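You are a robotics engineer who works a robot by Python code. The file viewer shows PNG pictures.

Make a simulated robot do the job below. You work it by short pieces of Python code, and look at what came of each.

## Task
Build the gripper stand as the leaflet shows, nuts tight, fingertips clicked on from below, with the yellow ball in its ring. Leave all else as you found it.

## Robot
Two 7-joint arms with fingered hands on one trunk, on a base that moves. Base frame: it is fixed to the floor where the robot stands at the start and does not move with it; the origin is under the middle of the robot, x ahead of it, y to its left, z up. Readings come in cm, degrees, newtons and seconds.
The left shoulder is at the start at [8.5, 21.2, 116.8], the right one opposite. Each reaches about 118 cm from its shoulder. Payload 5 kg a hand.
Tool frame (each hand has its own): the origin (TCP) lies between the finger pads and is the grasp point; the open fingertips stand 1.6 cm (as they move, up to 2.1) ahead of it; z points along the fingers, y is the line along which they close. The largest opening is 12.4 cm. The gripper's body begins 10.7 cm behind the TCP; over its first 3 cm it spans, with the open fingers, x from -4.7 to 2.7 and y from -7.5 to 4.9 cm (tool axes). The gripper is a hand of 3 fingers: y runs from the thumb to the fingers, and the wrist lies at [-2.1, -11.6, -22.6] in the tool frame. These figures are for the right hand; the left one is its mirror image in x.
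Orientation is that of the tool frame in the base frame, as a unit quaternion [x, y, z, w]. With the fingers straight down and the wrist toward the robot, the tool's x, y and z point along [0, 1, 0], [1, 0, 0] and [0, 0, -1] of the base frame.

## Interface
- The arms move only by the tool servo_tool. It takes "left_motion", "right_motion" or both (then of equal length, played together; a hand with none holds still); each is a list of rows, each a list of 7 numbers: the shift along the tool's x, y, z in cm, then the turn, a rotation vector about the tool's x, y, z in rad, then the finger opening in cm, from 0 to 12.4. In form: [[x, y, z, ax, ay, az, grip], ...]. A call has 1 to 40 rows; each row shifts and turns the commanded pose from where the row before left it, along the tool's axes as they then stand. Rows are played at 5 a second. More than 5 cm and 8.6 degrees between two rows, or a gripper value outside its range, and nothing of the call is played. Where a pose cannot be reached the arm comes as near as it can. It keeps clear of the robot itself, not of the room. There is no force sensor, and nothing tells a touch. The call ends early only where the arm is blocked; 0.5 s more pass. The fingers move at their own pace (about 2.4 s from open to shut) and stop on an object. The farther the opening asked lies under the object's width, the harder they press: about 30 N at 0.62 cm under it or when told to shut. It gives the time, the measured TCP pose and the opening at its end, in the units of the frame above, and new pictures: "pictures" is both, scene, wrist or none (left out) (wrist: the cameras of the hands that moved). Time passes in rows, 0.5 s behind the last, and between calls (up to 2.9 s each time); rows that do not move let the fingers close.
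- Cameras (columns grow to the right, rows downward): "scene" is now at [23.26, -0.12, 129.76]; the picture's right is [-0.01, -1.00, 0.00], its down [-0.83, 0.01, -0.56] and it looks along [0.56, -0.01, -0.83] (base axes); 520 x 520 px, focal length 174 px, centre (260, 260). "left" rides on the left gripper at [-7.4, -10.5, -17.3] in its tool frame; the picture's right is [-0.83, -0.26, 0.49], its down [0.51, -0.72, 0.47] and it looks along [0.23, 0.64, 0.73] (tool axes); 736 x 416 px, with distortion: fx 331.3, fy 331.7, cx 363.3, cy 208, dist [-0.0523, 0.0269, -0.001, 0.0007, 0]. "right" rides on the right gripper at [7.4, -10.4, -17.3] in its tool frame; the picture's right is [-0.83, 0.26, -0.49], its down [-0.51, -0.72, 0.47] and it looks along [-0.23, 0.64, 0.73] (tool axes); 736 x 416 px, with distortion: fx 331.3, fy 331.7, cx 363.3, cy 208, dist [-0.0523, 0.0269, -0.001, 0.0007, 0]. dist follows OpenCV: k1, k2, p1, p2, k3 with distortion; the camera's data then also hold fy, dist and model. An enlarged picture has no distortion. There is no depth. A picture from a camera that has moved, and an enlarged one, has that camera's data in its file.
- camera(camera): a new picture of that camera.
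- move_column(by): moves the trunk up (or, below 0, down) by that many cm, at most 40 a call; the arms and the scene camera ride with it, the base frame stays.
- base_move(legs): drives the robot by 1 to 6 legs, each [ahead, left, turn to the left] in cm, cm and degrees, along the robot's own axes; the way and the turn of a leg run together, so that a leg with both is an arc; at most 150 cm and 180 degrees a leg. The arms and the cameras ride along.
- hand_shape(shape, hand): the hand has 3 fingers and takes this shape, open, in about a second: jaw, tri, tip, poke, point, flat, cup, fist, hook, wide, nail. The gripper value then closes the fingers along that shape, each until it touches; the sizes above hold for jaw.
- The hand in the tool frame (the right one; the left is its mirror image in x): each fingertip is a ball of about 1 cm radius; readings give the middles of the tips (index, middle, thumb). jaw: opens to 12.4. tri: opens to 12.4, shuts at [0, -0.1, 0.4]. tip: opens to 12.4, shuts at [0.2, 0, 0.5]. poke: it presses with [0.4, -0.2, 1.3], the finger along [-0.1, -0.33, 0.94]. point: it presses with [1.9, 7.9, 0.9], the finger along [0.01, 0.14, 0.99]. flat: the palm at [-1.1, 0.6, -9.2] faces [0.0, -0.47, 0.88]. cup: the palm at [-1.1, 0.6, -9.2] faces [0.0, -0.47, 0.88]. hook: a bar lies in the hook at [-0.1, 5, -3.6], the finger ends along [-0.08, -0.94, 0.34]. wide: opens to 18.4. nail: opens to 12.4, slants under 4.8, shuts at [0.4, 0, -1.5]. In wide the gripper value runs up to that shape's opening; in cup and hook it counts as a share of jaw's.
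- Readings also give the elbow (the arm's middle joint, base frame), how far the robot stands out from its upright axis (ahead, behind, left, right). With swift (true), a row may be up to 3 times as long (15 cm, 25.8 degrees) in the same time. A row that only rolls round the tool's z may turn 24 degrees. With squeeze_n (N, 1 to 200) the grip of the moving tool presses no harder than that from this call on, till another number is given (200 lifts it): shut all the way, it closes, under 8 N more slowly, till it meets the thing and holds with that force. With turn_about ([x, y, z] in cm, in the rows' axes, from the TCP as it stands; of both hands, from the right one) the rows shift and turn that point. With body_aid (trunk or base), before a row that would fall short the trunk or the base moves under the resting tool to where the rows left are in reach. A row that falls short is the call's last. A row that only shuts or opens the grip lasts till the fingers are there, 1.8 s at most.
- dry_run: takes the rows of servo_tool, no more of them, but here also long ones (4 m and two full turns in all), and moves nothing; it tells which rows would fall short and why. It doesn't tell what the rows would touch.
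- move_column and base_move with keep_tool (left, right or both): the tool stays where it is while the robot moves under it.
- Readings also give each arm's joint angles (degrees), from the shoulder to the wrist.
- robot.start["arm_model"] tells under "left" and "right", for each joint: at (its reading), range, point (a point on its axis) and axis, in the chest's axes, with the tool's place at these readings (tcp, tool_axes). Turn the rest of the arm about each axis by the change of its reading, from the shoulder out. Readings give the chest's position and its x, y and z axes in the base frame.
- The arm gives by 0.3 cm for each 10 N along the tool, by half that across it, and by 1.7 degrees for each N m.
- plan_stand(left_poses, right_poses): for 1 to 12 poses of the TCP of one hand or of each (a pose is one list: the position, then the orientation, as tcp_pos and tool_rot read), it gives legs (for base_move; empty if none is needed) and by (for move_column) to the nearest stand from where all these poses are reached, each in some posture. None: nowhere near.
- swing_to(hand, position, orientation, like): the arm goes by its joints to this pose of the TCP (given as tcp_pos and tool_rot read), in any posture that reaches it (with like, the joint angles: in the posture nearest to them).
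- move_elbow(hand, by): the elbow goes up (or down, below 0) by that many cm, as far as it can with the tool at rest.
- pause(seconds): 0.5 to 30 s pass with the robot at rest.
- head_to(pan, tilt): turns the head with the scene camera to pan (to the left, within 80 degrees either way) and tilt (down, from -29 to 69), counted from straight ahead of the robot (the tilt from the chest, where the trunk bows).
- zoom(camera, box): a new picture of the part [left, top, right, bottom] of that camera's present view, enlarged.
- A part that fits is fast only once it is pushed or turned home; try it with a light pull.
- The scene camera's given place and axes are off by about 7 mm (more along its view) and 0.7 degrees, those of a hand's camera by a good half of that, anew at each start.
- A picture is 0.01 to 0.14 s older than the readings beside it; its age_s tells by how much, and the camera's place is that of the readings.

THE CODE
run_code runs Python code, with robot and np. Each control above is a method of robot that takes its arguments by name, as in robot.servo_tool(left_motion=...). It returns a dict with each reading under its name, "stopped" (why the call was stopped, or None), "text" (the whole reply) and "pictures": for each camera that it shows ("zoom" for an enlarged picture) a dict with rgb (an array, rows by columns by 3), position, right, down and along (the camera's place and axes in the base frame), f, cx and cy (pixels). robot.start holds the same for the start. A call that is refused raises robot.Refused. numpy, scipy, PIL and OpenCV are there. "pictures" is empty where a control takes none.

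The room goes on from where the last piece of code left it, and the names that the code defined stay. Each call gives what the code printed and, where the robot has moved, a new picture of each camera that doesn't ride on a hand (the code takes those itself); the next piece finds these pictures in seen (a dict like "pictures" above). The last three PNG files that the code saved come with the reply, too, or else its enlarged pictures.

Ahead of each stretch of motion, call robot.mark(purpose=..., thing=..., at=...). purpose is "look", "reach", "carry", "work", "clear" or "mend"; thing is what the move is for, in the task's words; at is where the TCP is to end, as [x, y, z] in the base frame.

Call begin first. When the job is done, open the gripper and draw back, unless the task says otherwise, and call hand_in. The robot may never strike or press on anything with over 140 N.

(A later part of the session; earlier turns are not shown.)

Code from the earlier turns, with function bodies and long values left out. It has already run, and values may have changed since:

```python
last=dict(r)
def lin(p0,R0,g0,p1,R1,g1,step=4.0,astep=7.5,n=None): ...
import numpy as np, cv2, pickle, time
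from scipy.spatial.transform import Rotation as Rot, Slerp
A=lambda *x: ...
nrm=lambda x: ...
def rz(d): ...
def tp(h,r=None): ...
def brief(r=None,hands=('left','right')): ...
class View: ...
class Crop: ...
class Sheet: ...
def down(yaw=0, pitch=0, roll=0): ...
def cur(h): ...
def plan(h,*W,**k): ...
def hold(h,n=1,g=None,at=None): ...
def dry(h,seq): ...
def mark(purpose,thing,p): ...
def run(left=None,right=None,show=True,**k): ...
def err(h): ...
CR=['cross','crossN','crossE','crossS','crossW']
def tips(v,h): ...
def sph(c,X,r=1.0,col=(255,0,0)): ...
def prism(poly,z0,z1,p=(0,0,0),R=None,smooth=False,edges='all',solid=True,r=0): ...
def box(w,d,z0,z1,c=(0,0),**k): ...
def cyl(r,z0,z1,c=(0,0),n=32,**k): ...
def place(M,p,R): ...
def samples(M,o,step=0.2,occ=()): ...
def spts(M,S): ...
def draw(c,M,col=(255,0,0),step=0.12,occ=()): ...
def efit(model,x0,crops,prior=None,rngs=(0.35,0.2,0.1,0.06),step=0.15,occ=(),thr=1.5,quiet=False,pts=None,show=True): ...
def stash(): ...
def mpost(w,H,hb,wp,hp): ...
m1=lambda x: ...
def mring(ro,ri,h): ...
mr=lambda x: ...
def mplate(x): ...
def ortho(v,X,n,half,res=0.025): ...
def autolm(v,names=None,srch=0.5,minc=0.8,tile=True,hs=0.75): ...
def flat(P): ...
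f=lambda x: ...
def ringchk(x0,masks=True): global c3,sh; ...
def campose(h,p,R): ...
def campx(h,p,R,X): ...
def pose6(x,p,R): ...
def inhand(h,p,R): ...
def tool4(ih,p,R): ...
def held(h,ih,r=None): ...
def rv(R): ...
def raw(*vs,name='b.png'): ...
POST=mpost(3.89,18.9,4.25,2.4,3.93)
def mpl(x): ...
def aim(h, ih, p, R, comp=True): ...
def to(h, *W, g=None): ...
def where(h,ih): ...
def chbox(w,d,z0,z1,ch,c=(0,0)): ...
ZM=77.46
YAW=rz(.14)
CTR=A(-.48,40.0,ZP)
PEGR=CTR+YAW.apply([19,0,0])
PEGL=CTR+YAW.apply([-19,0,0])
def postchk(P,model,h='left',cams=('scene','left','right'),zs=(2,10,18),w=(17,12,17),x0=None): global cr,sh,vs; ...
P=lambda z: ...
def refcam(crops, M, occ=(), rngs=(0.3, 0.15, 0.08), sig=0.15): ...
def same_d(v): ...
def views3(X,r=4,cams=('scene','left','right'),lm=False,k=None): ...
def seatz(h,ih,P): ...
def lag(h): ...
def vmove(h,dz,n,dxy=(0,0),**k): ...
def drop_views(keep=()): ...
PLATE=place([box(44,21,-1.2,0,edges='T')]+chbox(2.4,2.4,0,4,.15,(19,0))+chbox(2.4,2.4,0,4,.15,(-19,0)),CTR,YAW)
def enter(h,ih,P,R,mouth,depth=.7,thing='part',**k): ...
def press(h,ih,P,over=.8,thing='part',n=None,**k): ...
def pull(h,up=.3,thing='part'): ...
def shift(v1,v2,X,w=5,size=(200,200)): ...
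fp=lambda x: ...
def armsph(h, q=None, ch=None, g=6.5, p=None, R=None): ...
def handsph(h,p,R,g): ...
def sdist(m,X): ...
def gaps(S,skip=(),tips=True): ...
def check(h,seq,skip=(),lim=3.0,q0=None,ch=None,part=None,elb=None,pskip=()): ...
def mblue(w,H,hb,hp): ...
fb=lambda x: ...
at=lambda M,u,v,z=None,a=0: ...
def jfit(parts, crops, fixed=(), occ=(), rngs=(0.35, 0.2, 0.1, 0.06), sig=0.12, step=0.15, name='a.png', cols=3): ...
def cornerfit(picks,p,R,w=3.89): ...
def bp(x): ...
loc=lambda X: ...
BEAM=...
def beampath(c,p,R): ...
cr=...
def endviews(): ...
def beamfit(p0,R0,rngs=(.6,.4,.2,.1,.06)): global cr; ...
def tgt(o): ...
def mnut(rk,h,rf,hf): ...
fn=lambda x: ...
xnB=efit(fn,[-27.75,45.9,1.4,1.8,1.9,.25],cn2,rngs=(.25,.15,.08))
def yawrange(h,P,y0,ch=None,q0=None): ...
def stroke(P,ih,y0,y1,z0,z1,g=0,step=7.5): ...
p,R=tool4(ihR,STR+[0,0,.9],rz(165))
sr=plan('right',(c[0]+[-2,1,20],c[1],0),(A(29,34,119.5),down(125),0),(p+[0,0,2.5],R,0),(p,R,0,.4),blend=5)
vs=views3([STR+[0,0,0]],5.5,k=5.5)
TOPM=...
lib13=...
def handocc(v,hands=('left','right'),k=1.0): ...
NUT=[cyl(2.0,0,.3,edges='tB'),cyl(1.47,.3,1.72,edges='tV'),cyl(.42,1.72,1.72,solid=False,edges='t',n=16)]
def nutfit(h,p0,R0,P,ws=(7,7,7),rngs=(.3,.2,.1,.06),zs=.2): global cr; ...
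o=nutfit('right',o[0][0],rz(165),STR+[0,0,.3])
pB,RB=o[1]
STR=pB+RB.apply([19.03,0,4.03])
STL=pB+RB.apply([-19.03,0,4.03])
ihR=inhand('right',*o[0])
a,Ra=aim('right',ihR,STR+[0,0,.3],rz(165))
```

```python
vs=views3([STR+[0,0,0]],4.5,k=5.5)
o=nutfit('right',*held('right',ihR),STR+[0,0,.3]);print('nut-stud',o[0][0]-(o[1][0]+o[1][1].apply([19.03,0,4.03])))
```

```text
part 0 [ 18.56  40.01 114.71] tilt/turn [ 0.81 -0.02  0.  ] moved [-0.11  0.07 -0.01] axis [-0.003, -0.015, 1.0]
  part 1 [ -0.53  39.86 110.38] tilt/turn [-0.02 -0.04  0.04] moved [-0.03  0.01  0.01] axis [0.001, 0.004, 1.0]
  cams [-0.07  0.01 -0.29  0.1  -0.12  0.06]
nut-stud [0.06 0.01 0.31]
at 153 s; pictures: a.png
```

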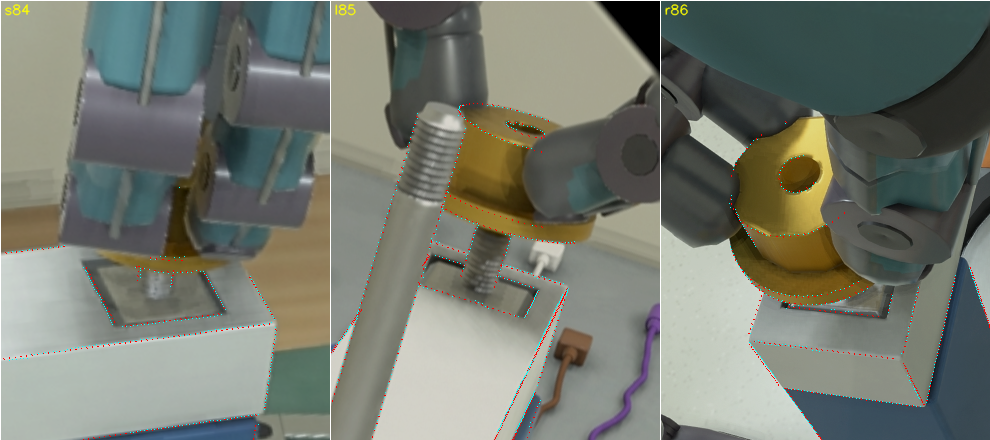

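```python
ihR=inhand('right',*o[0])
vmove('right',-.85,4,(-.04,0));print(held('right',ihR)[0]-STR)
vs=views3([STR+[0,0,0]],4.5,k=5.5)
o=nutfit('right',*held('right',ihR),STR+[0,0,.3],zs=.4);print('nut-stud',o[0][0]-(o[1][0]+o[1][1].apply([19.03,0,4.03])))
```

```text
right tcp [ 18.78  39.91 115.51] err [-0.03 -0.04  0.03] [ 0.02 -0.15 -0.13] w 2.02
[-0.01  0.03 -0.62]
  part 0 [ 18.6   39.98 113.85] tilt/turn [ 0.64 -0.58  0.  ] moved [ 0.08 -0.03  0.09] axis [-0.015, -0.027, 1.0]
  part 1 [ -0.48  39.83 110.38] tilt/turn [-0.06 -0.04  0.07] moved [ 0.02 -0.02  0.01] axis [0.001, 0.004, 1.0]
  cams [-0.09  0.07 -0.18  0.08 -0.19  0.23]
nut-stud [ 0.05 -0.01 -0.55]
at 154 s; pictures: scene, a.png
```

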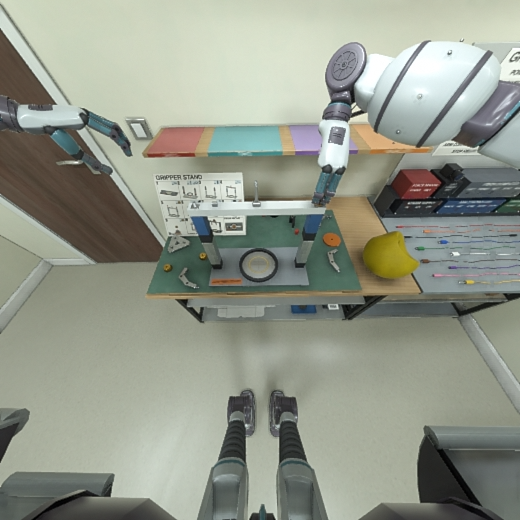

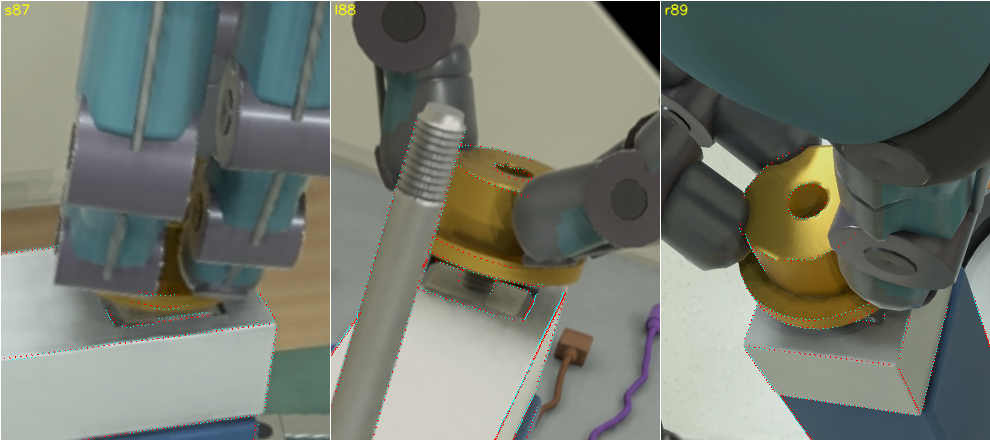

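```python
ihR=inhand('right',*o[0])
mark('work','nut',cur('right')[0]-[0,0,.6])
vmove('right',-.6,3);print('gap',held('right',ihR)[0][2]-112.87)
```

```text
right tcp [ 18.77  39.83 115.19] err [-0.03 -0.12  0.31] [ 0.11 -0.02 -0.14] w 2.06
gap 0.6611066233858196
at 155 s; pictures: scene
```

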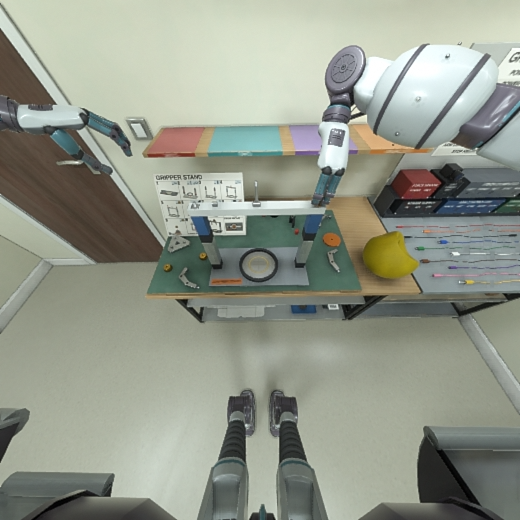

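```python
def turn(h,ih,deg,dz=0,g=0,step=8.,c=None):
    p,R,_=c or cur(h);ctr=p+R.apply(ih[0]);n=int(np.ceil(abs(deg)/step))+1
    w=np.ones(n);w[0]=w[-1]=.5;t=np.cumsum(w)/w.sum()
    return [(ctr+rz(deg*k).apply(p-ctr)+[0,0,dz*k],rz(deg*k)*R,g) for k in t]
def gapchk(h,ih,P,ws=(7,7,7),p0=None):
    global vs
    vs=views3([P],4.5,k=5.5)
    pp,RR_=held(h,ih)
    if p0 is not None: pp=p0
    o=nutfit(h,pp,rz(0),P+[0,0,-.3],ws,zs=.4);d=o[0][0]-o[1][0];print('gap',round(d[2]-2.49,2),'off',(d-o[1][1].apply([np.sign(P[0])*19.03,0,0]))[:2]);return o
o=gapchk('right',ihR,STR)
sr=turn('right',ihR,-240,-.1);dry('right',sr)
mark('work','nut',sr[-1][0]);run(right=sr);where('right',ihR);print(last['right_fingertips'])
o=gapchk('right',ihR,STR)
```

```text
part 0 [ 18.49  40.04 113.54] tilt/turn [ 2.02 -0.68 -0.  ] moved [-0.1   0.14  0.  ] axis [-0.012, -0.035, 0.999]
  part 1 [ -0.63  39.83 110.38] tilt/turn [ 0.04 -0.02  0.05] moved [-0.13 -0.02  0.  ] axis [0.001, 0.003, 1.0]
  cams [-0.08 -0.07 -0.03 -0.02 -0.   -0.07]
gap 0.66 off [0.09 0.08]
right 31 rows: every row is in reach
right fingertips at the last pose, as now bent (base frame): [[40.2, 22.3, 114.5], [39.3, 20.0, 114.6], [36.2, 22.9, 114.6]]
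stopped: None | t 161.3 base [-12.75, -17.92, 53.9] trunk [-51.1, 5.2]
  right [ 18.41  40.18 115.18] y [0.967, 0.252, 0.024] z [0.03, -0.022, -0.999] w 2.0 jaw elb [ 47.  19. 148.] J [133, 35, -114, 114, 86, -107, 147]
   err right (array([-0.18, -0.02,  0.4 ]), array([ 0.15, -0.13,  0.07]))
   part [ 18.45  40.   113.52] [ -1.     1.33 -74.68]
[[0.86, 1.76, 0.36], [-1.57, 1.66, 0.41], [0.0, -2.08, 0.31]]
  part 0 [ 18.62  39.97 113.35] tilt/turn [ 0.27 -0.94 -0.  ] moved [ 0.16 -0.04 -0.18] axis [-0.016, -0.005, 1.0]
  part 1 [ -0.47  39.84 110.38] tilt/turn [ 0.12 -0.01  0.03] moved [ 0.03 -0.01  0.  ] axis [0.001, 0.001, 1.0]
  cams [-0.06  0.03 -0.13 -0.18  0.03 -0.01]
gap 0.47 off [ 0.06 -0.  ]
at 161 s; pictures: scene, a.png
```

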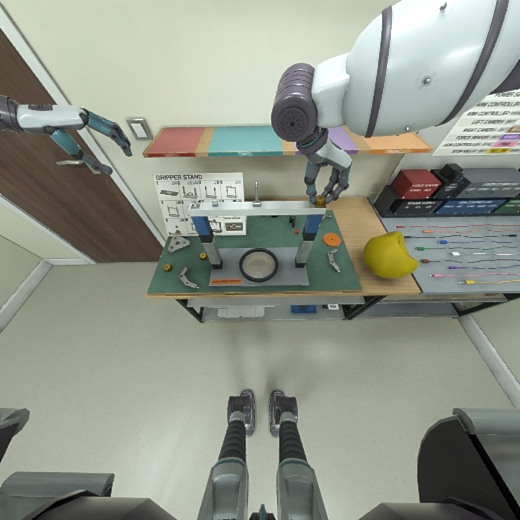

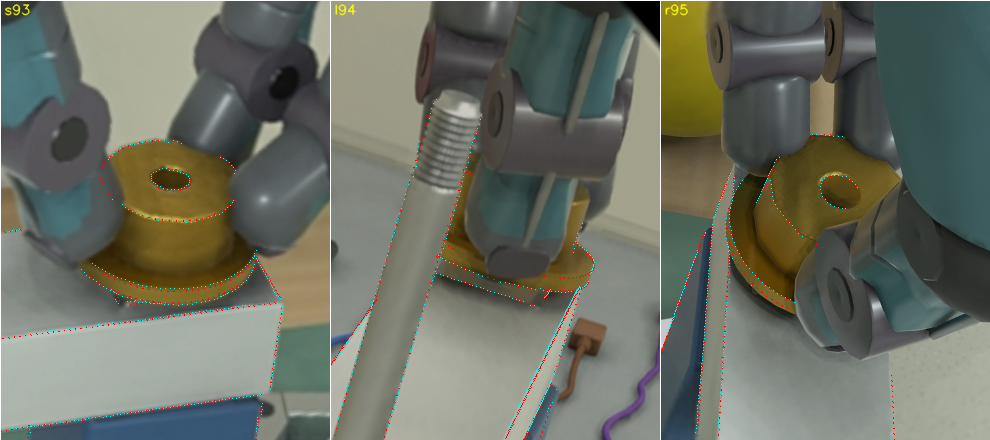

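```python
lib14=r'''
def rows(p,R,seq):
    out=[]
    for q,Rq,g in seq:
        out.append([round(float(x),6) for x in[*R.inv().apply(q-p),*(R.inv()*Rq).as_rotvec(),g]]);p,R=q,Rq
    return out
def roll(c,deg,g,step=16.):
    p,R,_=c;n=int(np.ceil(abs(deg)/step))+1;w=np.ones(n);w[0]=w[-1]=.5;t=np.cumsum(w)/w.sum()
    return [(p,R*rz(-deg*k),g) for k in t]
def yaw_of(R):
    y=R.apply([0,1,0]);return np.degrees(np.arctan2(-y[0],y[1]))
'''
open('lib14.py','w').write(lib14);exec(lib14)
pB,RB=o[1];STR=pB+RB.apply([19.03,0,4.03]);print(STR)
c=cur('right');y0=yaw_of(c[1]);print(y0)
ctrT=A(STR[0]+.08,STR[1]+.02,113.35+1.85-.08)
s=to('right',(c[0]+[0,0,.25],c[1],1));s+=hold('right',1,4.4,at=s[-1])
s+=[(ctrT,down(y0+6),4.4)];s+=roll(s[-1],195-y0-6,4.4,22)
dry('right',s+roll(s[-1],-270,0,16))
```

```text
[ 18.57  39.97 114.39]
-75.46929633751206
right 35 rows: every row is in reach
right fingertips at the last pose, as now bent (base frame): [[40.2, 22.2, 114.9], [39.2, 19.9, 114.9], [36.2, 22.7, 115.0]]
at 161 s; pictures: scene
```

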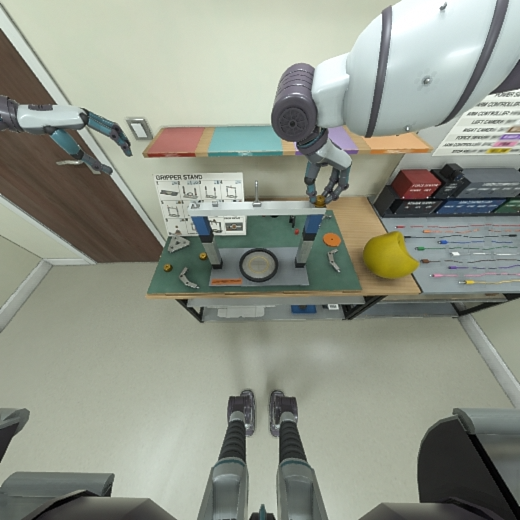

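```python
def nutz(P,cam_='scene',show=True,h='right',z0=None):
    # height of a free or held nut on its stud, from the scene camera
    global cr
    v=View(cam_);same_d(v);v.look(P,4)
    cr=[Crop(v,P+[0,0,-.5],8,(400,400),gamma=.9)]
    b=np.sign(P[0])*19.03
    def mod(x):
        pb_=pB+[x[0],x[1],0];return place(TOPM,pb_,RB)+place(NUT,pb_+RB.apply([b,0,2.49+x[2]]),RB)
    x=efit(mod,[0,0,GAP if z0 is None else z0],cr,occ=handocc(v,[h]),rngs=(.3,.15,.08,.05),step=.06,quiet=True,prior=lambda x:x[:2]/.3);print('  nut gap',x[2].round(3),'beam shift',x[:2]);return x[2],cr[0]
GAP=.45;CH=[]
mark('work','nut',ctrT);run(right=s[:2],show=False)
GAP,c_=nutz(STR);CH.append(c_)
run(right=s[2:]);
s=hold('right',1,0);s+=roll(s[-1],-270,0,16)
run(right=s);print(last['right_fingertips'])
GAP,c_=nutz(STR,z0=GAP-.12);CH.append(c_);sh=Sheet(CH,2)
```

```text
nut gap 0.498 beam shift [0.   0.11]
stopped: None | t 166.7 base [-12.74, -17.92, 53.9] trunk [-51.1, 5.2]
  right [ 18.53  39.91 115.27] y [0.262, -0.965, -0.002] z [-0.003, 0.001, -1.0] w 4.43 jaw elb [ 46.  21. 144.] J [125, 34, -109, 92, 127, -110, -140]
   err right (array([-0.11, -0.08,  0.15]), array([0.06, 0.15, 0.16]))
stopped: None | t 172.0 base [-12.75, -17.92, 53.9] trunk [-51.1, 5.2]
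  right [ 18.48  39.88 115.25] y [0.966, 0.259, -0.005] z [-0.007, 0.005, -1.0] w 1.97 jaw elb [ 46.  18. 153.] J [139, 34, -121, 116, 89, -100, 148]
   err right (array([-0.17, -0.11,  0.13]), array([ 0.26,  0.39, -0.  ]))
[[0.86, 2.15, 0.49], [-1.51, 1.49, 0.39], [-0.02, -2.16, 0.26]]
  nut gap 0.39 beam shift [0.01 0.18]
at 172 s; pictures: scene, a.png
```

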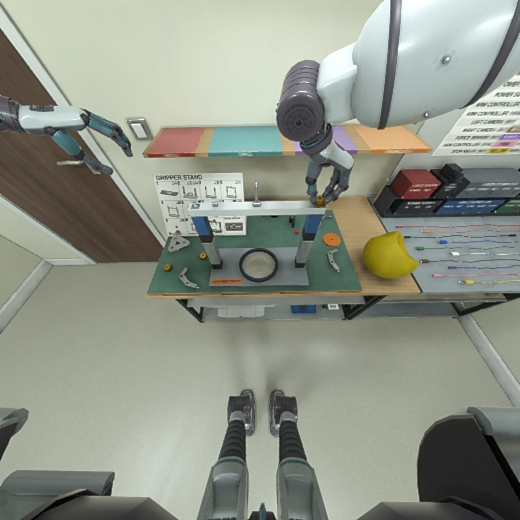

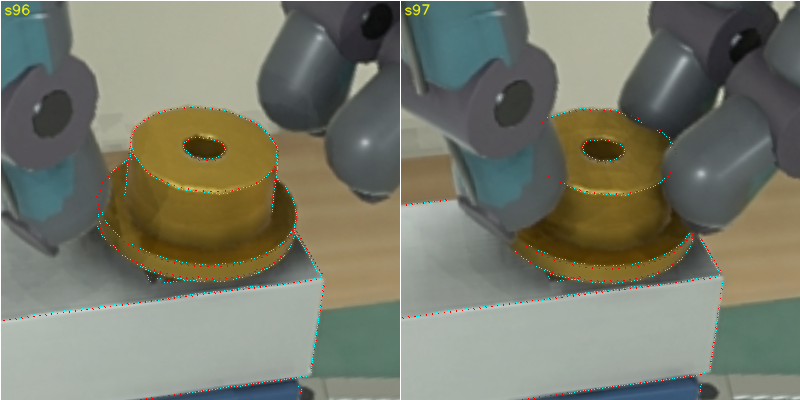

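```python
def onestroke(h,P,y_hi,deg,gap,lagz=.1,dxy=(.1,.08),step=17,thing='nut'):
    c=cur(h);ctr=A(P[0]+dxy[0],P[1]+dxy[1],P[2]-1.54+gap-.06+1.85-lagz)
    s=hold(h,1,4.2);s+=[(ctr,c[1],4.2)]
    back=(y_hi-yaw_of(c[1]))%360
    s+=roll(s[-1],back,4.2,23);s+=hold(h,1,0,at=s[-1]);s+=roll(s[-1],-deg,0,step)
    mark('work',thing,ctr);r=run(**{h:s},show=False);print('  ',h,'stopped',r['stopped'],'err',*err(h),'w',last[h+'_width'],last[h+'_fingertips']);return r
CH=[]
for k in range(3):
    r=onestroke('right',STR,195,270,GAP)
    GAP,c_=nutz(STR,z0=GAP-.11);CH.append(c_)
    if r['stopped'] or GAP<.09 or abs(err('right')[1][2])>.6: break
sh=Sheet(CH,3)
```

```text
right stopped None err [-0.15 -0.28  0.  ] [-0.03  0.25  0.41] w 1.62 [[0.85, 1.98, 0.59], [-1.6, 1.4, 0.41], [0.11, -2.21, 0.26]]
  nut gap 0.301 beam shift [0.06 0.31]
   right stopped None err [-0.12 -0.04 -0.02] [ 0.22 -0.08  0.25] w 1.74 [[1.02, 1.8, 0.49], [-1.66, 1.47, 0.35], [0.11, -2.21, 0.26]]
  nut gap 0.215 beam shift [-0.01  0.2 ]
   right stopped None err [-0.2  -0.22 -0.02] [0.25 0.03 0.41] w 1.69 [[0.83, 1.97, 0.6], [-1.62, 1.33, 0.36], [-0.02, -2.2, 0.26]]
  nut gap 0.137 beam shift [-0.01  0.19]
at 202 s; pictures: scene, a.png
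```

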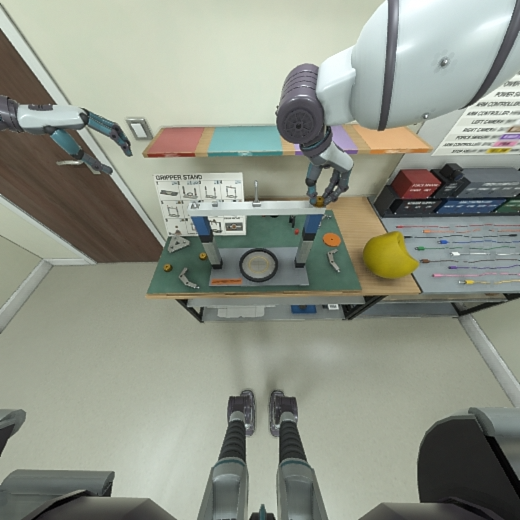

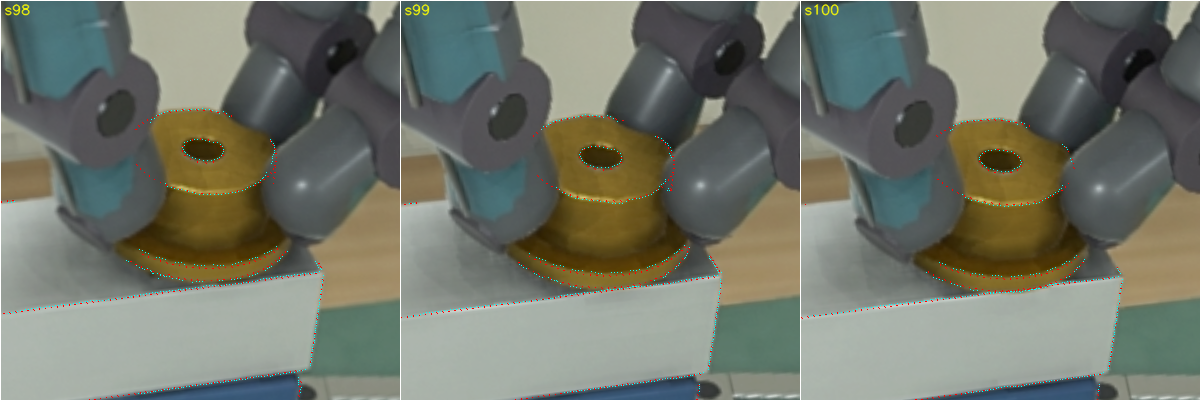

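```python
CH=[]
r=onestroke('right',STR,195,270,GAP)
GAP,c_=nutz(STR,z0=GAP-.09);CH.append(c_);sh=Sheet(CH,3)
```

```text
right stopped None err [-0.19  0.   -0.  ] [-0.07  0.15  0.41] w 1.65 [[0.92, 1.83, 0.53], [-1.6, 1.35, 0.52], [0.1, -2.35, 0.28]]
  nut gap 0.039 beam shift [-0.07  0.15]
at 212 s; pictures: scene, a.png
```

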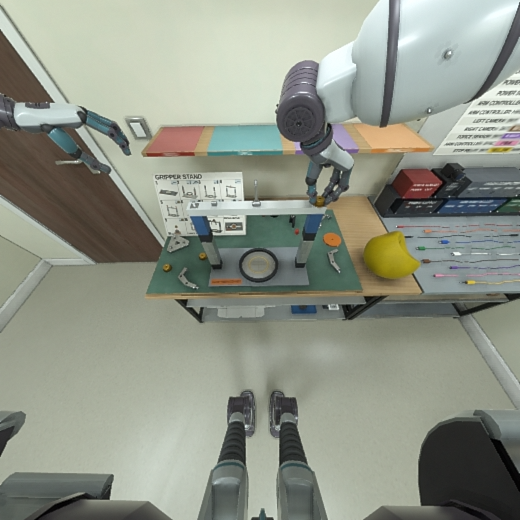

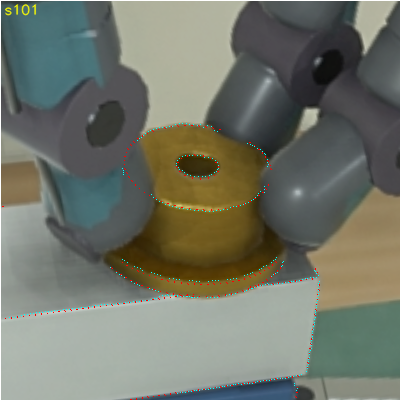

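```python
def nutview(h,P,gap=0):
    v=View(h);v.look(P,2.2,6);p,R=tp(h)
    return Crop(v,P+[0,0,.18+gap],5,(330,330),up=R.apply([0,1,-.5]),gamma=.8)
def windback(h,P,y_hi,gap,dxy=(.12,.1),sq=40):
    c=cur(h);ctr=A(P[0]+dxy[0],P[1]+dxy[1],P[2]-1.54+gap+1.8-.05)
    s=hold(h,1,4.2);s+=[(ctr,c[1],4.2)];s+=roll(s[-1],(y_hi-yaw_of(c[1]))%360,4.2,23);s+=hold(h,1,0,at=s[-1])
    mark('work','nut',ctr);run(**{h:s},show=False,squeeze_n=sq);print('  ',h,'err',*err(h),'w',last[h+'_width'],last[h+'_fingertips'])
def tw(h,deg,step=14):
    r=run(**{h:roll(cur(h),-deg,0,step)},show=False);print('  ',h,'yaw',round(yaw_of(tp(h)[1]),1),'stopped',r['stopped'],'err',*err(h),'w',last[h+'_width'],last[h+'_fingertips'])
windback('right',STR,195,.03)
CH=[nutview('right',STR)]
for k in range(3):
    tw('right',50);CH.append(nutview('right',STR))
    if err('right')[1][2]>.8: break
sh=Sheet(CH,4)
```

```text
right err [-0.16 -0.07  0.26] [ 0.26 -0.01  0.16] w 2.0 [[0.86, 1.88, 0.46], [-1.49, 1.68, 0.38], [0.15, -2.12, 0.3]]
   right yaw 145.7 stopped None err [-0.08 -0.1   0.22] [-0.   -0.    0.66] w 1.72 [[1.14, 1.58, 0.41], [-1.63, 1.77, 0.55], [-0.75, -2.13, 0.18]]
   right yaw 95.5 stopped None err [-0.62 -0.39  0.36] [-0.17  0.46  0.46] w 0.93 [[0.58, 0.87, 0.29], [-1.49, 1.38, 0.52], [0.98, -0.35, -0.2]]
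   right yaw 45.6 stopped None err [-0.9  -0.16  0.33] [0.22 0.63 0.64] w 0.69 [[0.51, 1.03, 0.39], [-1.35, 1.21, 0.47], [0.86, -0.31, 0.02]]
at 224 s; pictures: scene, a.png
```

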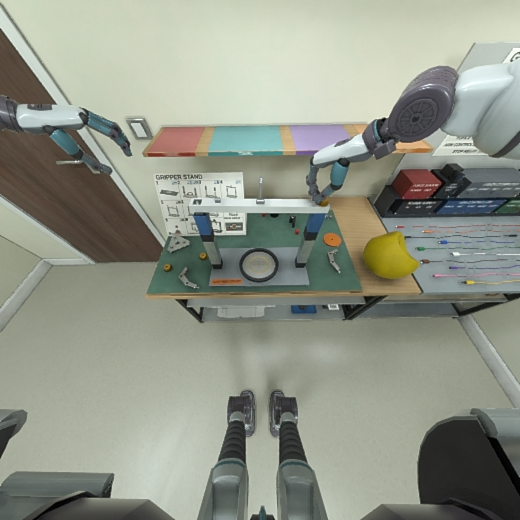

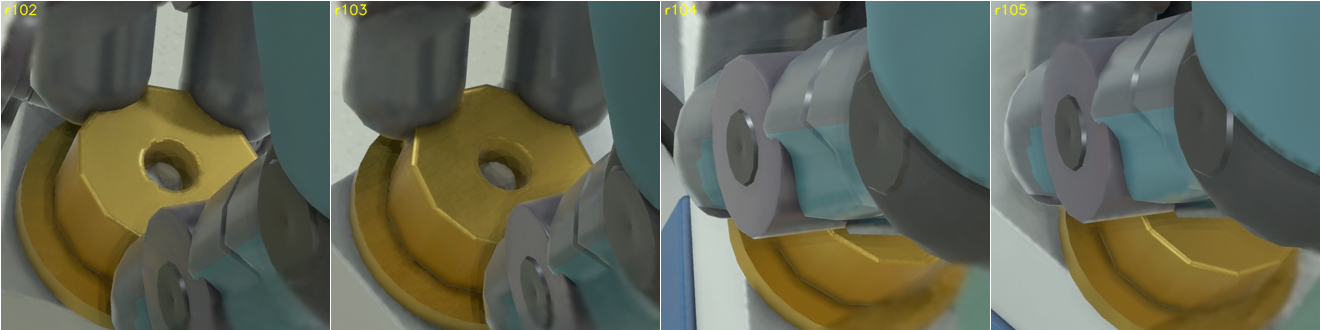

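```python
vs=views3([STR],6,k=4.5)
vs[0].look([PEGR,PEGL,CTR],5)
autolm(vs[0],CR,srch=1.2)
cr=[sph(Crop(v,STR+[1,0,1],13,(330,400),gamma=.8),tips(v,'right')) for v in vs]
for c_ in cr: draw(c_,place(TOPM,pB,RB),(0,255,255))
sh=Sheet(cr,3);brief()
sh2=Sheet([draw(Crop(vs[0],CTR+[0,0,3],52,(990,450)),PLATE+place(POST,PEGR,YAW)+place(POST,PEGL,YAW))],1,'b.png')
```

```text
s106 cross(0.01,-0.04;0.95) crossN(0.03,-0.07;0.93) crossE(0.01,-0.02;0.93) crossS(0.01,-0.01;0.93) crossW(0.03,-0.02;0.95)
stopped: None | t 223.6 base [-12.74, -17.92, 53.9] trunk [-51.1, 5.2]
  left [-42.2   49.75 121.94] y [0.785, 0.455, 0.422] z [0.366, 0.21, -0.907] w 6.05 jaw elb [-66.  -1. 127.] J [81, 74, -50, 88, 130, -62, -54]
  right [ 17.79  39.91 114.96] y [-0.715, 0.699, 0.011] z [-0.011, 0.004, -1.0] w 0.69 jaw elb [ 61.   5. 146.] J [140, 59, -123, 120, 94, -41, 13]
at 224 s; pictures: a.png, b.png
```

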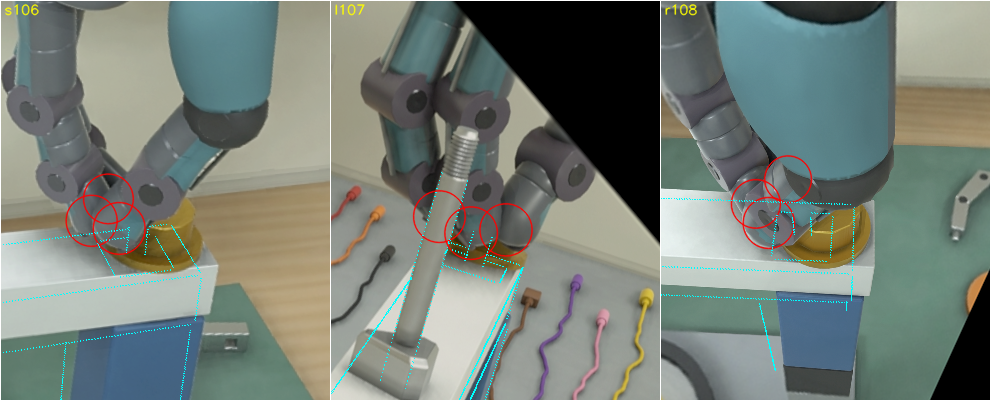

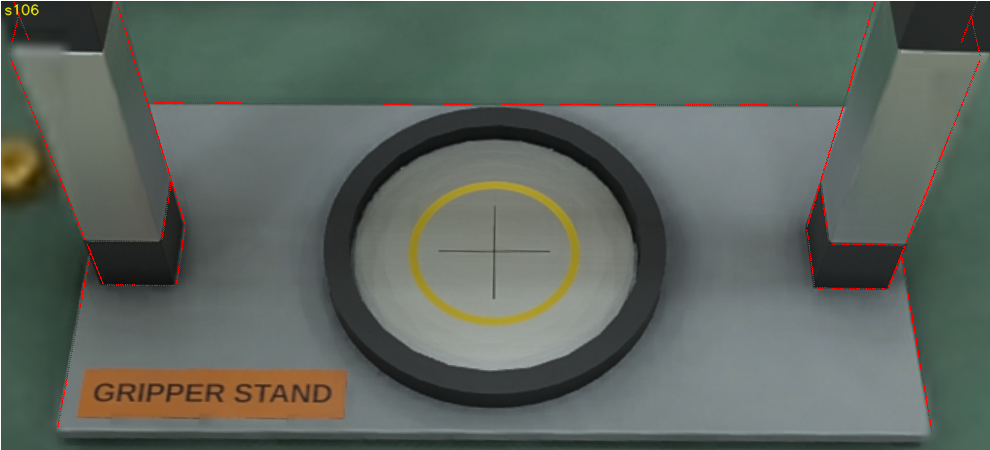

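```python
c=cur('right')
s=to('right',(A(16.9,39.85,115.1),c[1],3),(A(16.9,39.85,117.6),c[1],3))
s+=lin(s[-1][0],c[1],0,A(18.65,40.05,118),down(60),4.4,n=4)+hold('right',1,4.4,at=(A(18.65,40.05,118),down(60),4.4))
mark('mend','nut',s[-1][0]);run(right=s)
vs=views3([STR],5,k=5.5)
cr=[Crop(v,STR+[0,0,-.5],8,(330,440),gamma=.9) for v in vs]
TOPR=TOPM+place(NUT,A(19.03,0,2.49),rz(0))
(pB,RB),=jfit([(TOPR,pB,RB,(.5,.4,.05,.5,.2,.5))],cr,occ=handocc(vs[0],['right']),rngs=(.8,.5,.3,.15,.08),sig=.12,step=.08)
```

```text
stopped: None | t 226.3 base [-12.75, -17.92, 53.9] trunk [-51.1, 5.2]
  right [ 18.5   40.03 118.12] y [-0.869, 0.494, 0.002] z [-0.003, -0.0, -1.0] w 4.08 jaw elb [ 61.   6. 144.] J [136, 60, -115, 115, 111, -48, -14]
   err right (array([-0.15, -0.02,  0.12]), array([-0.01,  0.16,  0.38]))
  part 0 [ -0.47  39.85 110.38] tilt/turn [ 0.03 -0.23 -0.12] moved [0.   0.01 0.  ] axis [-0.003, 0.001, 1.0]
  cams [-0.05  0.04 -0.1  -0.14  0.08  0.04]
at 226 s; pictures: scene, a.png
```

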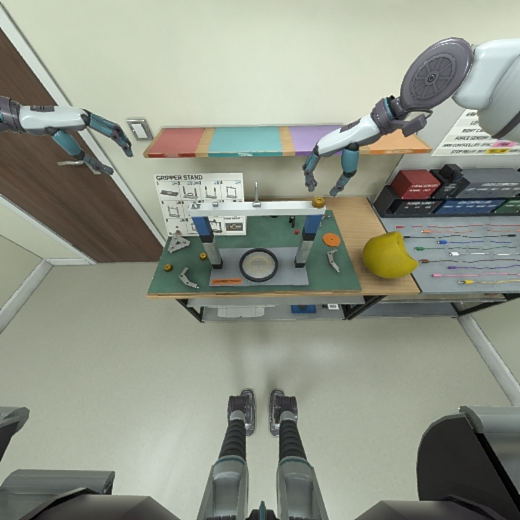

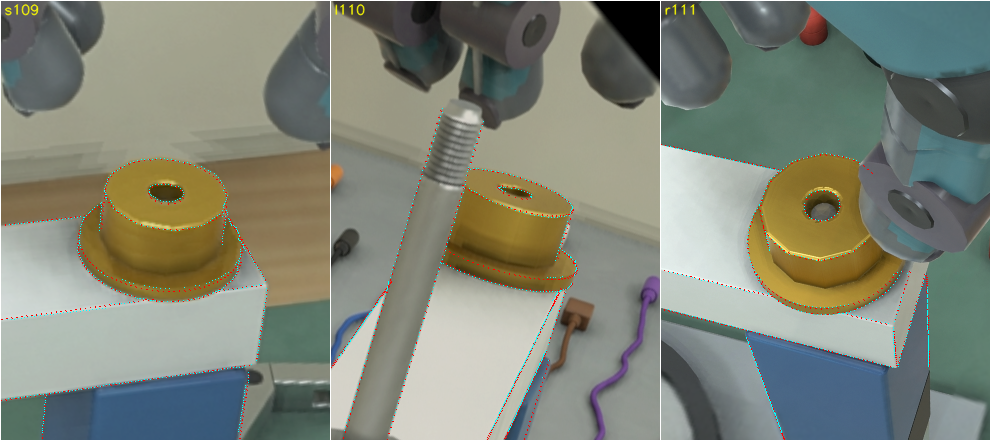

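```python
lib15=r'''
def nut12(a):
    t=np.radians(a+30*np.arange(12));return [cyl(2.0,0,.3,edges='tB'),prism(np.stack([1.5*np.cos(t),1.5*np.sin(t)],1),.3,1.72,edges='tb'),cyl(.42,1.72,1.72,solid=False,edges='t',n=16)]
def phase(v,P,h):
    # P: nut bottom centre. Returns angle of the corners, mod 30
    c=Crop(v,P+[0,0,1],5.5,(400,400),gamma=.8);oc=handocc(v,[h],1.1)
    x=efit(lambda x:place(NUT,P+[x[0],x[1],0],rz(0)),[0,0],[c],occ=oc,rngs=(.4,.2,.1),step=.08,quiet=True);P=P+[x[0],x[1],0]
    o,_=v.pose();g=c.g;gx=cv2.Sobel(g,cv2.CV_32F,1,0);gy=cv2.Sobel(g,cv2.CV_32F,0,1);gm=np.sqrt((gx**2+gy**2).sum(2));sc=[]
    for a in np.arange(0,30,1.):
        M=place(nut12(a)[1:2],P,rz(0));S=samples(M,o,.06,oc);best=0
        X=spts(M,S)[0]
        for dx in(-.02,0,.02):
            for dy in(-.02,0,.02):
                q=(c.px(X+[dx,dy,0])-.5).astype(np.float32);best=max(best,np.sqrt(cv2.remap(gm,q[None,:,0],q[None,:,1],cv2.INTER_LINEAR)).mean())
        sc.append(best)
    sc=np.array(sc);a0=(np.angle((sc*np.exp(2j*np.pi*np.arange(30)/30)).sum())/2/np.pi*30)%30
    c.show=c.img.copy();draw(c,place(nut12(a0),P,rz(0)),occ=oc,step=.08);print('  phase %.1f contrast %.2f'%(a0,sc.max()/sc.min()),P);return a0,c
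'''
open('lib15.py','w').write(lib15);exec(lib15)
NR=pB+RB.apply([19.03,0,2.49]);STR=NR+[0,0,1.54]
a0,cA=phase(vs[2],NR,'right')
c=cur('right');pz=A(NR[0]+.15,NR[1]+.05,NR[2]+1.78)
s=to('right',(pz,c[1],4));s+=hold('right',1,0,at=s[-1]);s+=roll(s[-1],-28,0,7)
mark('work','nut',pz);run(right=s,squeeze_n=60);print(last['right_fingertips'])
cB=nutview('right',STR)
c=cur('right');s=hold('right',1,4.4);s+=lin(c[0],c[1],4.4,c[0]+[0,0,3.3],c[1],4.4,n=3)
mark('clear','nut',s[-1][0]);run(right=s,show=False)
v=View('right');v.look(NR+[0,0,1],2.5,6);a1,cC=phase(v,NR,'right');sh=Sheet([cA,cC],2)
```

```text
phase 15.8 contrast 1.16 [ 18.56  39.94 112.92]
stopped: None | t 230.1 base [-12.75, -17.92, 53.9] trunk [-51.1, 5.2]
  right [ 18.45  39.95 114.86] y [-0.54, 0.842, 0.004] z [-0.002, 0.003, -1.0] w 1.91 jaw elb [ 61.   5. 145.] J [138, 59, -121, 124, 80, -46, 35]
   err right (array([-0.25, -0.03,  0.16]), array([0.19, 0.13, 0.68]))
[[0.76, 1.88, 0.39], [-1.63, 1.77, 0.53], [-0.66, -2.11, 0.1]]
  phase 15.6 contrast 1.18 [ 18.42  39.98 112.92]
at 232 s; pictures: scene, a.png
```

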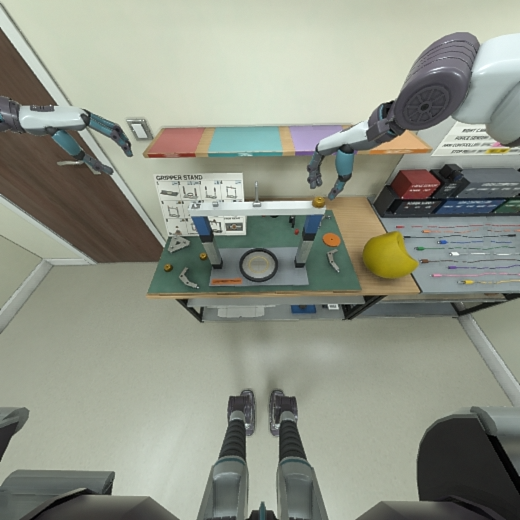

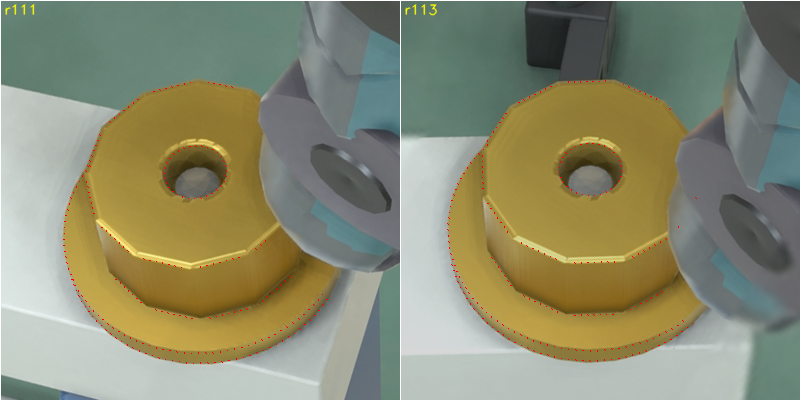

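```python
c=cur('right');e=err('right')[0]
pz=NR+[0,0,1.8]-c[1].apply([-.75,0,0])-A(-.17,-.03,.1)
s=to('right',(pz,c[1],4));s+=hold('right',1,0,at=s[-1])
mark('work','nut',pz);run(right=s,squeeze_n=60);print(last['right_fingertips'])
s=turn('right',(A(-.75,0,1.8),Rot.identity()),-21,step=7);run(right=s);print(last['right_fingertips'])
c=cur('right');s=hold('right',1,4.6);s+=lin(c[0],c[1],4.6,c[0]+[0,0,3.3],c[1],4.6,n=3)
mark('clear','nut',s[-1][0]);run(right=s,show=False)
v=View('right');v.look(NR+[0,0,1],2.5,6);a2,cD=phase(v,NR,'right');sh=Sheet([cC,cD],2)
```

```text
stopped: None | t 234.7 base [-12.75, -17.92, 53.9] trunk [-51.1, 5.2]
  right [ 17.96  39.48 115.01] y [-0.535, 0.845, -0.002] z [-0.002, -0.004, -1.0] w 2.19 jaw elb [ 61.   5. 145.] J [139, 59, -121, 124, 80, -47, 37]
   err right (array([-0.14, -0.09,  0.39]), array([-0.22,  0.13,  0.34]))
[[0.87, 1.73, 0.48], [-1.47, 2.28, 0.5], [0.0, -2.38, 0.27]]
stopped: None | t 236.0 base [-12.75, -17.92, 53.9] trunk [-51.1, 5.2]
  right [ 17.54  39.69 115.  ] y [-0.2, 0.98, -0.001] z [-0.004, -0.002, -1.0] w 1.42 jaw elb [ 59.   7. 147.] J [140, 56, -121, 128, 68, -58, 67]
   err right (array([-0.45, -0.14,  0.38]), array([-0.09,  0.21,  0.55]))
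[[0.85, 0.41, -0.06], [-1.51, 2.36, 0.64], [0.28, -0.99, 0.09]]
  phase 15.4 contrast 1.12 [ 18.41  40.   112.92]
at 238 s; pictures: scene, a.png
```

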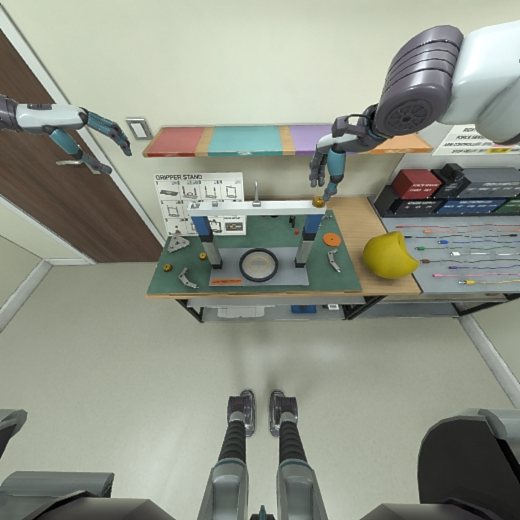

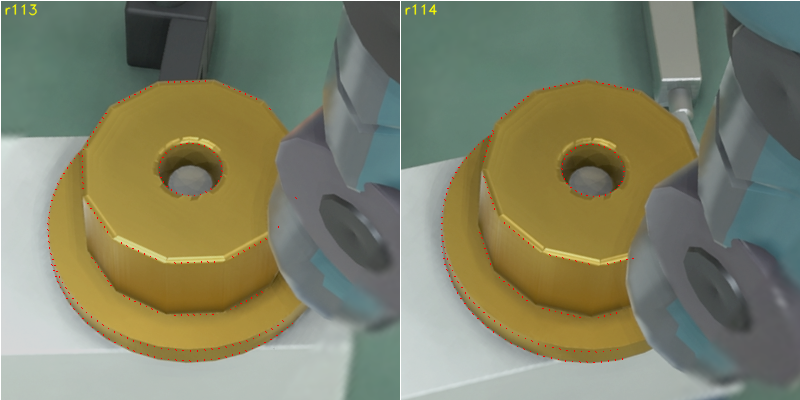

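```python
OBST['beam']=place(TOPR[:6]+TOPR[-3:-1],pB,RB)
nB=A(xnB[0],xnB[1],ZM);Rg=down(-50);g6=nB+[0,0,1.88]-Rg.apply([.2,.05,0])
sl=plan('left',(g6+[-5,0,26],Rg,5.2),(g6+[0,0,10],Rg,5),(g6+[0,0,4],Rg,5,.7),blend=5)
q=check('left',sl+[(g6,Rg,5)],lim=5)
pw,Rw=A(36,50,122),down(66,32)
print(campx('right',pw,Rw,[STL,STL+[0,0,5],pB+[0,0,10],NR]),campose('right',pw,Rw)[0])
c=cur('right');sr=plan('right',(c[0]+[1,1,4],c[1],5),(pw,Rw,6))
check('right',sr,lim=5);dry('right',sr);dry('left',sl)
```

```text
left 16 rows ikerr 0.0 end J [ 61.  59. -65.  96.  79. -41. -22.] elb [-60.   3. 114.] | gaps: plate 1.5(finger@15), table 2.2(thumb@15), postL 4.4(palm@12), blueL 4.5(palm@12)
[[183.  81.  71.]
 [195.  55.  70.]
 [197.  77.  51.]
 [163. 197.  36.]] [ 49.46  35.91 131.13]
right 13 rows ikerr 0.0 end J [ 84.  68. -56.  89. 138. -59. -61.] elb [ 65.   0. 126.] | gaps: beam 3.1(tip@0), blueR 3.9(tip@0)
right 13 rows: every row is in reach
right fingertips at the last pose, as now bent (base frame): [[55.7, 22.4, 123.5], [57.9, 23.5, 123.5], [59.5, 17.9, 120.0]]
left 15 rows: every row is in reach
left fingertips at the last pose, as now bent (base frame): [[7.7, 52.8, 82.7], [7.5, 55.2, 82.7], [-0.5, 52.9, 82.9]]
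at 238 s; pictures: scene
```

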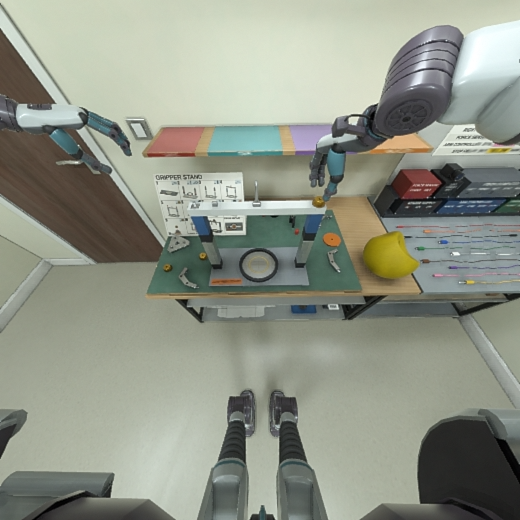

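```python
mark('reach','nut',g6);run(left=sl,right=sr)
v=View('left');v.look(nB+[0,0,1],3);autolm(v,['cross','labelSW','F1a','F1b','leafnutC','leafnutR']);raw(v)
cn3=[Crop(v,nB+[0,0,1],7,(330,330))]
x=efit(lambda x:place(NUT,A(x[0],x[1],ZM),rz(0)),nB[:2],cn3,occ=handocc(v,['left']));sh=Sheet(cn3)
```

```text
stopped: None | t 241.3 base [-12.75, -17.92, 53.9] trunk [-51.1, 5.2]
  left [-27.76  45.49  83.22] y [0.766, 0.643, -0.003] z [-0.002, -0.002, -1.0] w 5.13 jaw elb [-61.   4. 117.] J [69, 62, -72, 99, 81, -41, -19]
  right [ 35.92  50.03 122.18] y [-0.776, 0.34, 0.531] z [-0.486, 0.213, -0.848] w 5.91 jaw elb [ 66.  -0. 134.] J [114, 71, -95, 89, 155, -53, -72]
   err left (array([-0.03, -0.24, -0.12]), array([-0.1 ,  0.13, -0.02]))
   err right (array([-0.08,  0.03,  0.18]), array([0.03, 0.04, 0.33]))
l115 cross(0.22,-0.07;0.98)
x [-27.62  45.87] 
 sd [0.02 0.01] n 111 inl 0.87
at 241 s; pictures: scene, b.png, a.png
```

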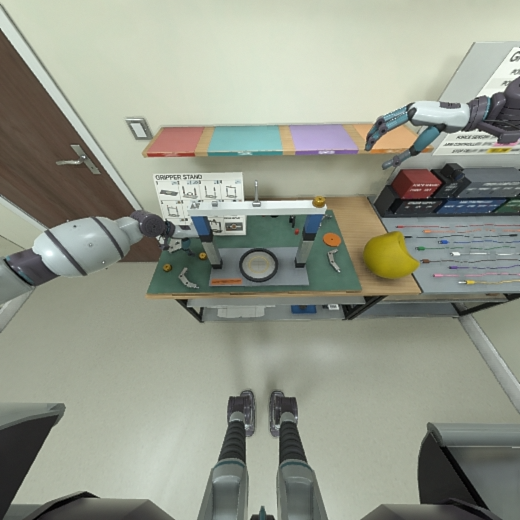

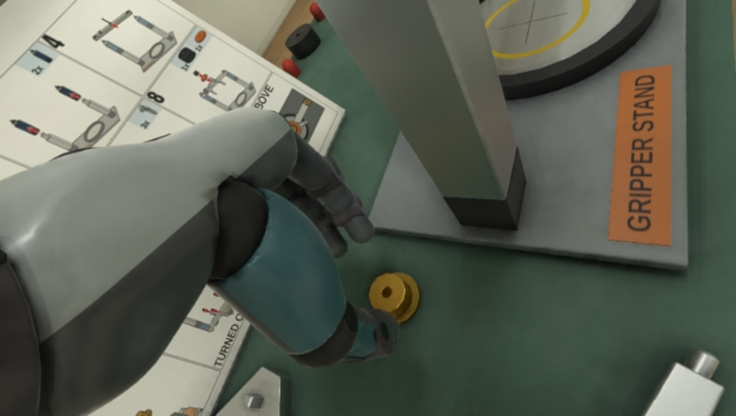

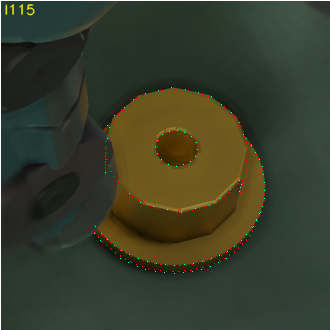

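```python
nB=A(x[0]-.04,x[1],ZM);g6=nB+[0,0,1.88]-Rg.apply([.2,.05,0])
a,Ra=aim('left',(A(0,0,0),Rot.identity()),g6,Rg)
sl=plan('left',(a,Ra,4.4,.45));sl+=hold('left',1,0,at=sl[-1])
mark('reach','nut',g6);r=run(left=sl,squeeze_n=25);print(last['left_fingertips'])
ihL=(A(.15,0,1.78),Rg.inv()*rz(-50));print(inhand('left',nB,rz(-50))[0])
STL=pB+RB.apply([-19.03,0,4.03]);print(STL)
c=cur('left');p,R=tool4(ihL,STL+[0,0,.7],rz(72))
sl=plan('left',(c[0]+[-3,1,20],c[1],0),(A(-29,45,119.5),down(-10),0),(p+[0,0,2.5],R,0),(p,R,0,.4),blend=5)
q=check('left',sl,lim=4);s2=turn('left',ihL,-265,c=sl[-1]);check('left',s2,q0=q,lim=4);dry('left',sl+s2)
```

```text
stopped: None | t 243.7 base [-12.75, -17.92, 53.9] trunk [-51.1, 5.2]
  left [-27.69  45.67  79.32] y [0.766, 0.643, -0.003] z [-0.002, -0.002, -1.0] w 2.11 jaw elb [-60.   4. 116.] J [66, 60, -72, 96, 81, -38, -21]
   err left (array([-0.15, -0.25, -0.14]), array([-0.2 ,  0.26, -0.04]))
[[-0.83, 1.83, 0.52], [1.69, 1.68, 0.42], [-0.06, -2.45, 0.31]]
[0.13 0.16 1.86]
[-19.51  39.77 114.36]
left 27 rows ikerr 0.0 end J [ 140.   39. -119.  118.   86. -103.  144.] elb [-48.  17. 151.] | gaps: blueL 1.6(tip@26), beam 2.5(tip@26), plate 3.0(finger@0), table 3.3(thumb@0)
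left 35 rows ikerr 0.0 end J [ 129.   38. -112.   93.  129. -110. -139.] elb [-47.  21. 145.] | gaps: blueL 1.5(tip@18), beam 2.5(tip@27)
left 40 rows: every row is in reach
left fingertips at the last pose, as now bent (base frame): [[5.0, 43.1, 116.2], [6.7, 41.3, 116.2], [8.6, 45.4, 116.4]]
at 244 s; pictures: scene
```

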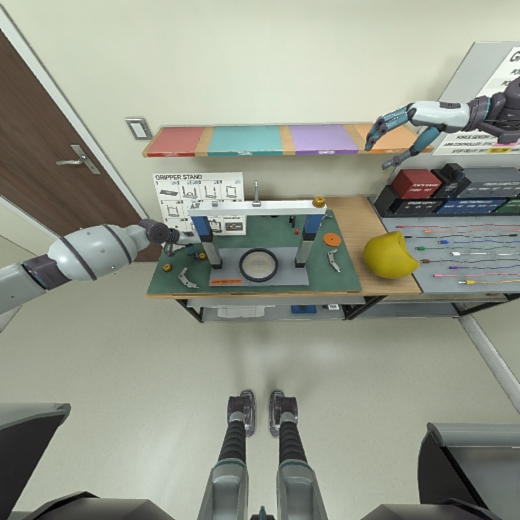

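```python
ihL=(A(.15,0,1.86),ihL[1])
mark('carry','nut',p);run(left=sl);where('left',ihL);print(last['left_fingertips'])
vs=views3([STL],4.5,k=5.5)
o=nutfit('left',*held('left',ihL),STL+[0,0,.3],rngs=(.4,.25,.12,.06));print('nut-stud',o[0][0]-(o[1][0]+o[1][1].apply([-19.03,0,4.03])))
```

```text
stopped: None | t 250.1 base [-12.75, -17.92, 53.9] trunk [-51.1, 5.2]
  left [-19.41  39.7  116.75] y [-0.951, 0.308, 0.0] z [0.0, 0.0, -1.0] w 1.87 jaw elb [-50.  19. 146.] J [130, 42, -107, 118, 82, -111, 144]
   err left (array([ 0.05, -0.21, -0.09]), array([0.  , 0.  , 0.03]))
   part [-19.46  39.56 114.89] [ 0.    0.   72.03]
[[-0.92, 1.79, 0.48], [1.69, 1.68, 0.42], [-0.08, -2.17, 0.29]]
  part 0 [-19.49  39.49 114.91] tilt/turn [-1.   -0.22  0.  ] moved [-0.03 -0.06  0.02] axis [-0.004, 0.017, 1.0]
  part 1 [ -0.57  39.89 110.4 ] tilt/turn [-0.15  0.05 -0.11] moved [-0.11  0.03  0.02] axis [-0.002, 0.003, 1.0]
  cams [-0.12 -0.04  0.02  0.22  0.02 -0.17]
nut-stud [ 0.11 -0.36  0.51]
at 250 s; pictures: scene, a.png
```

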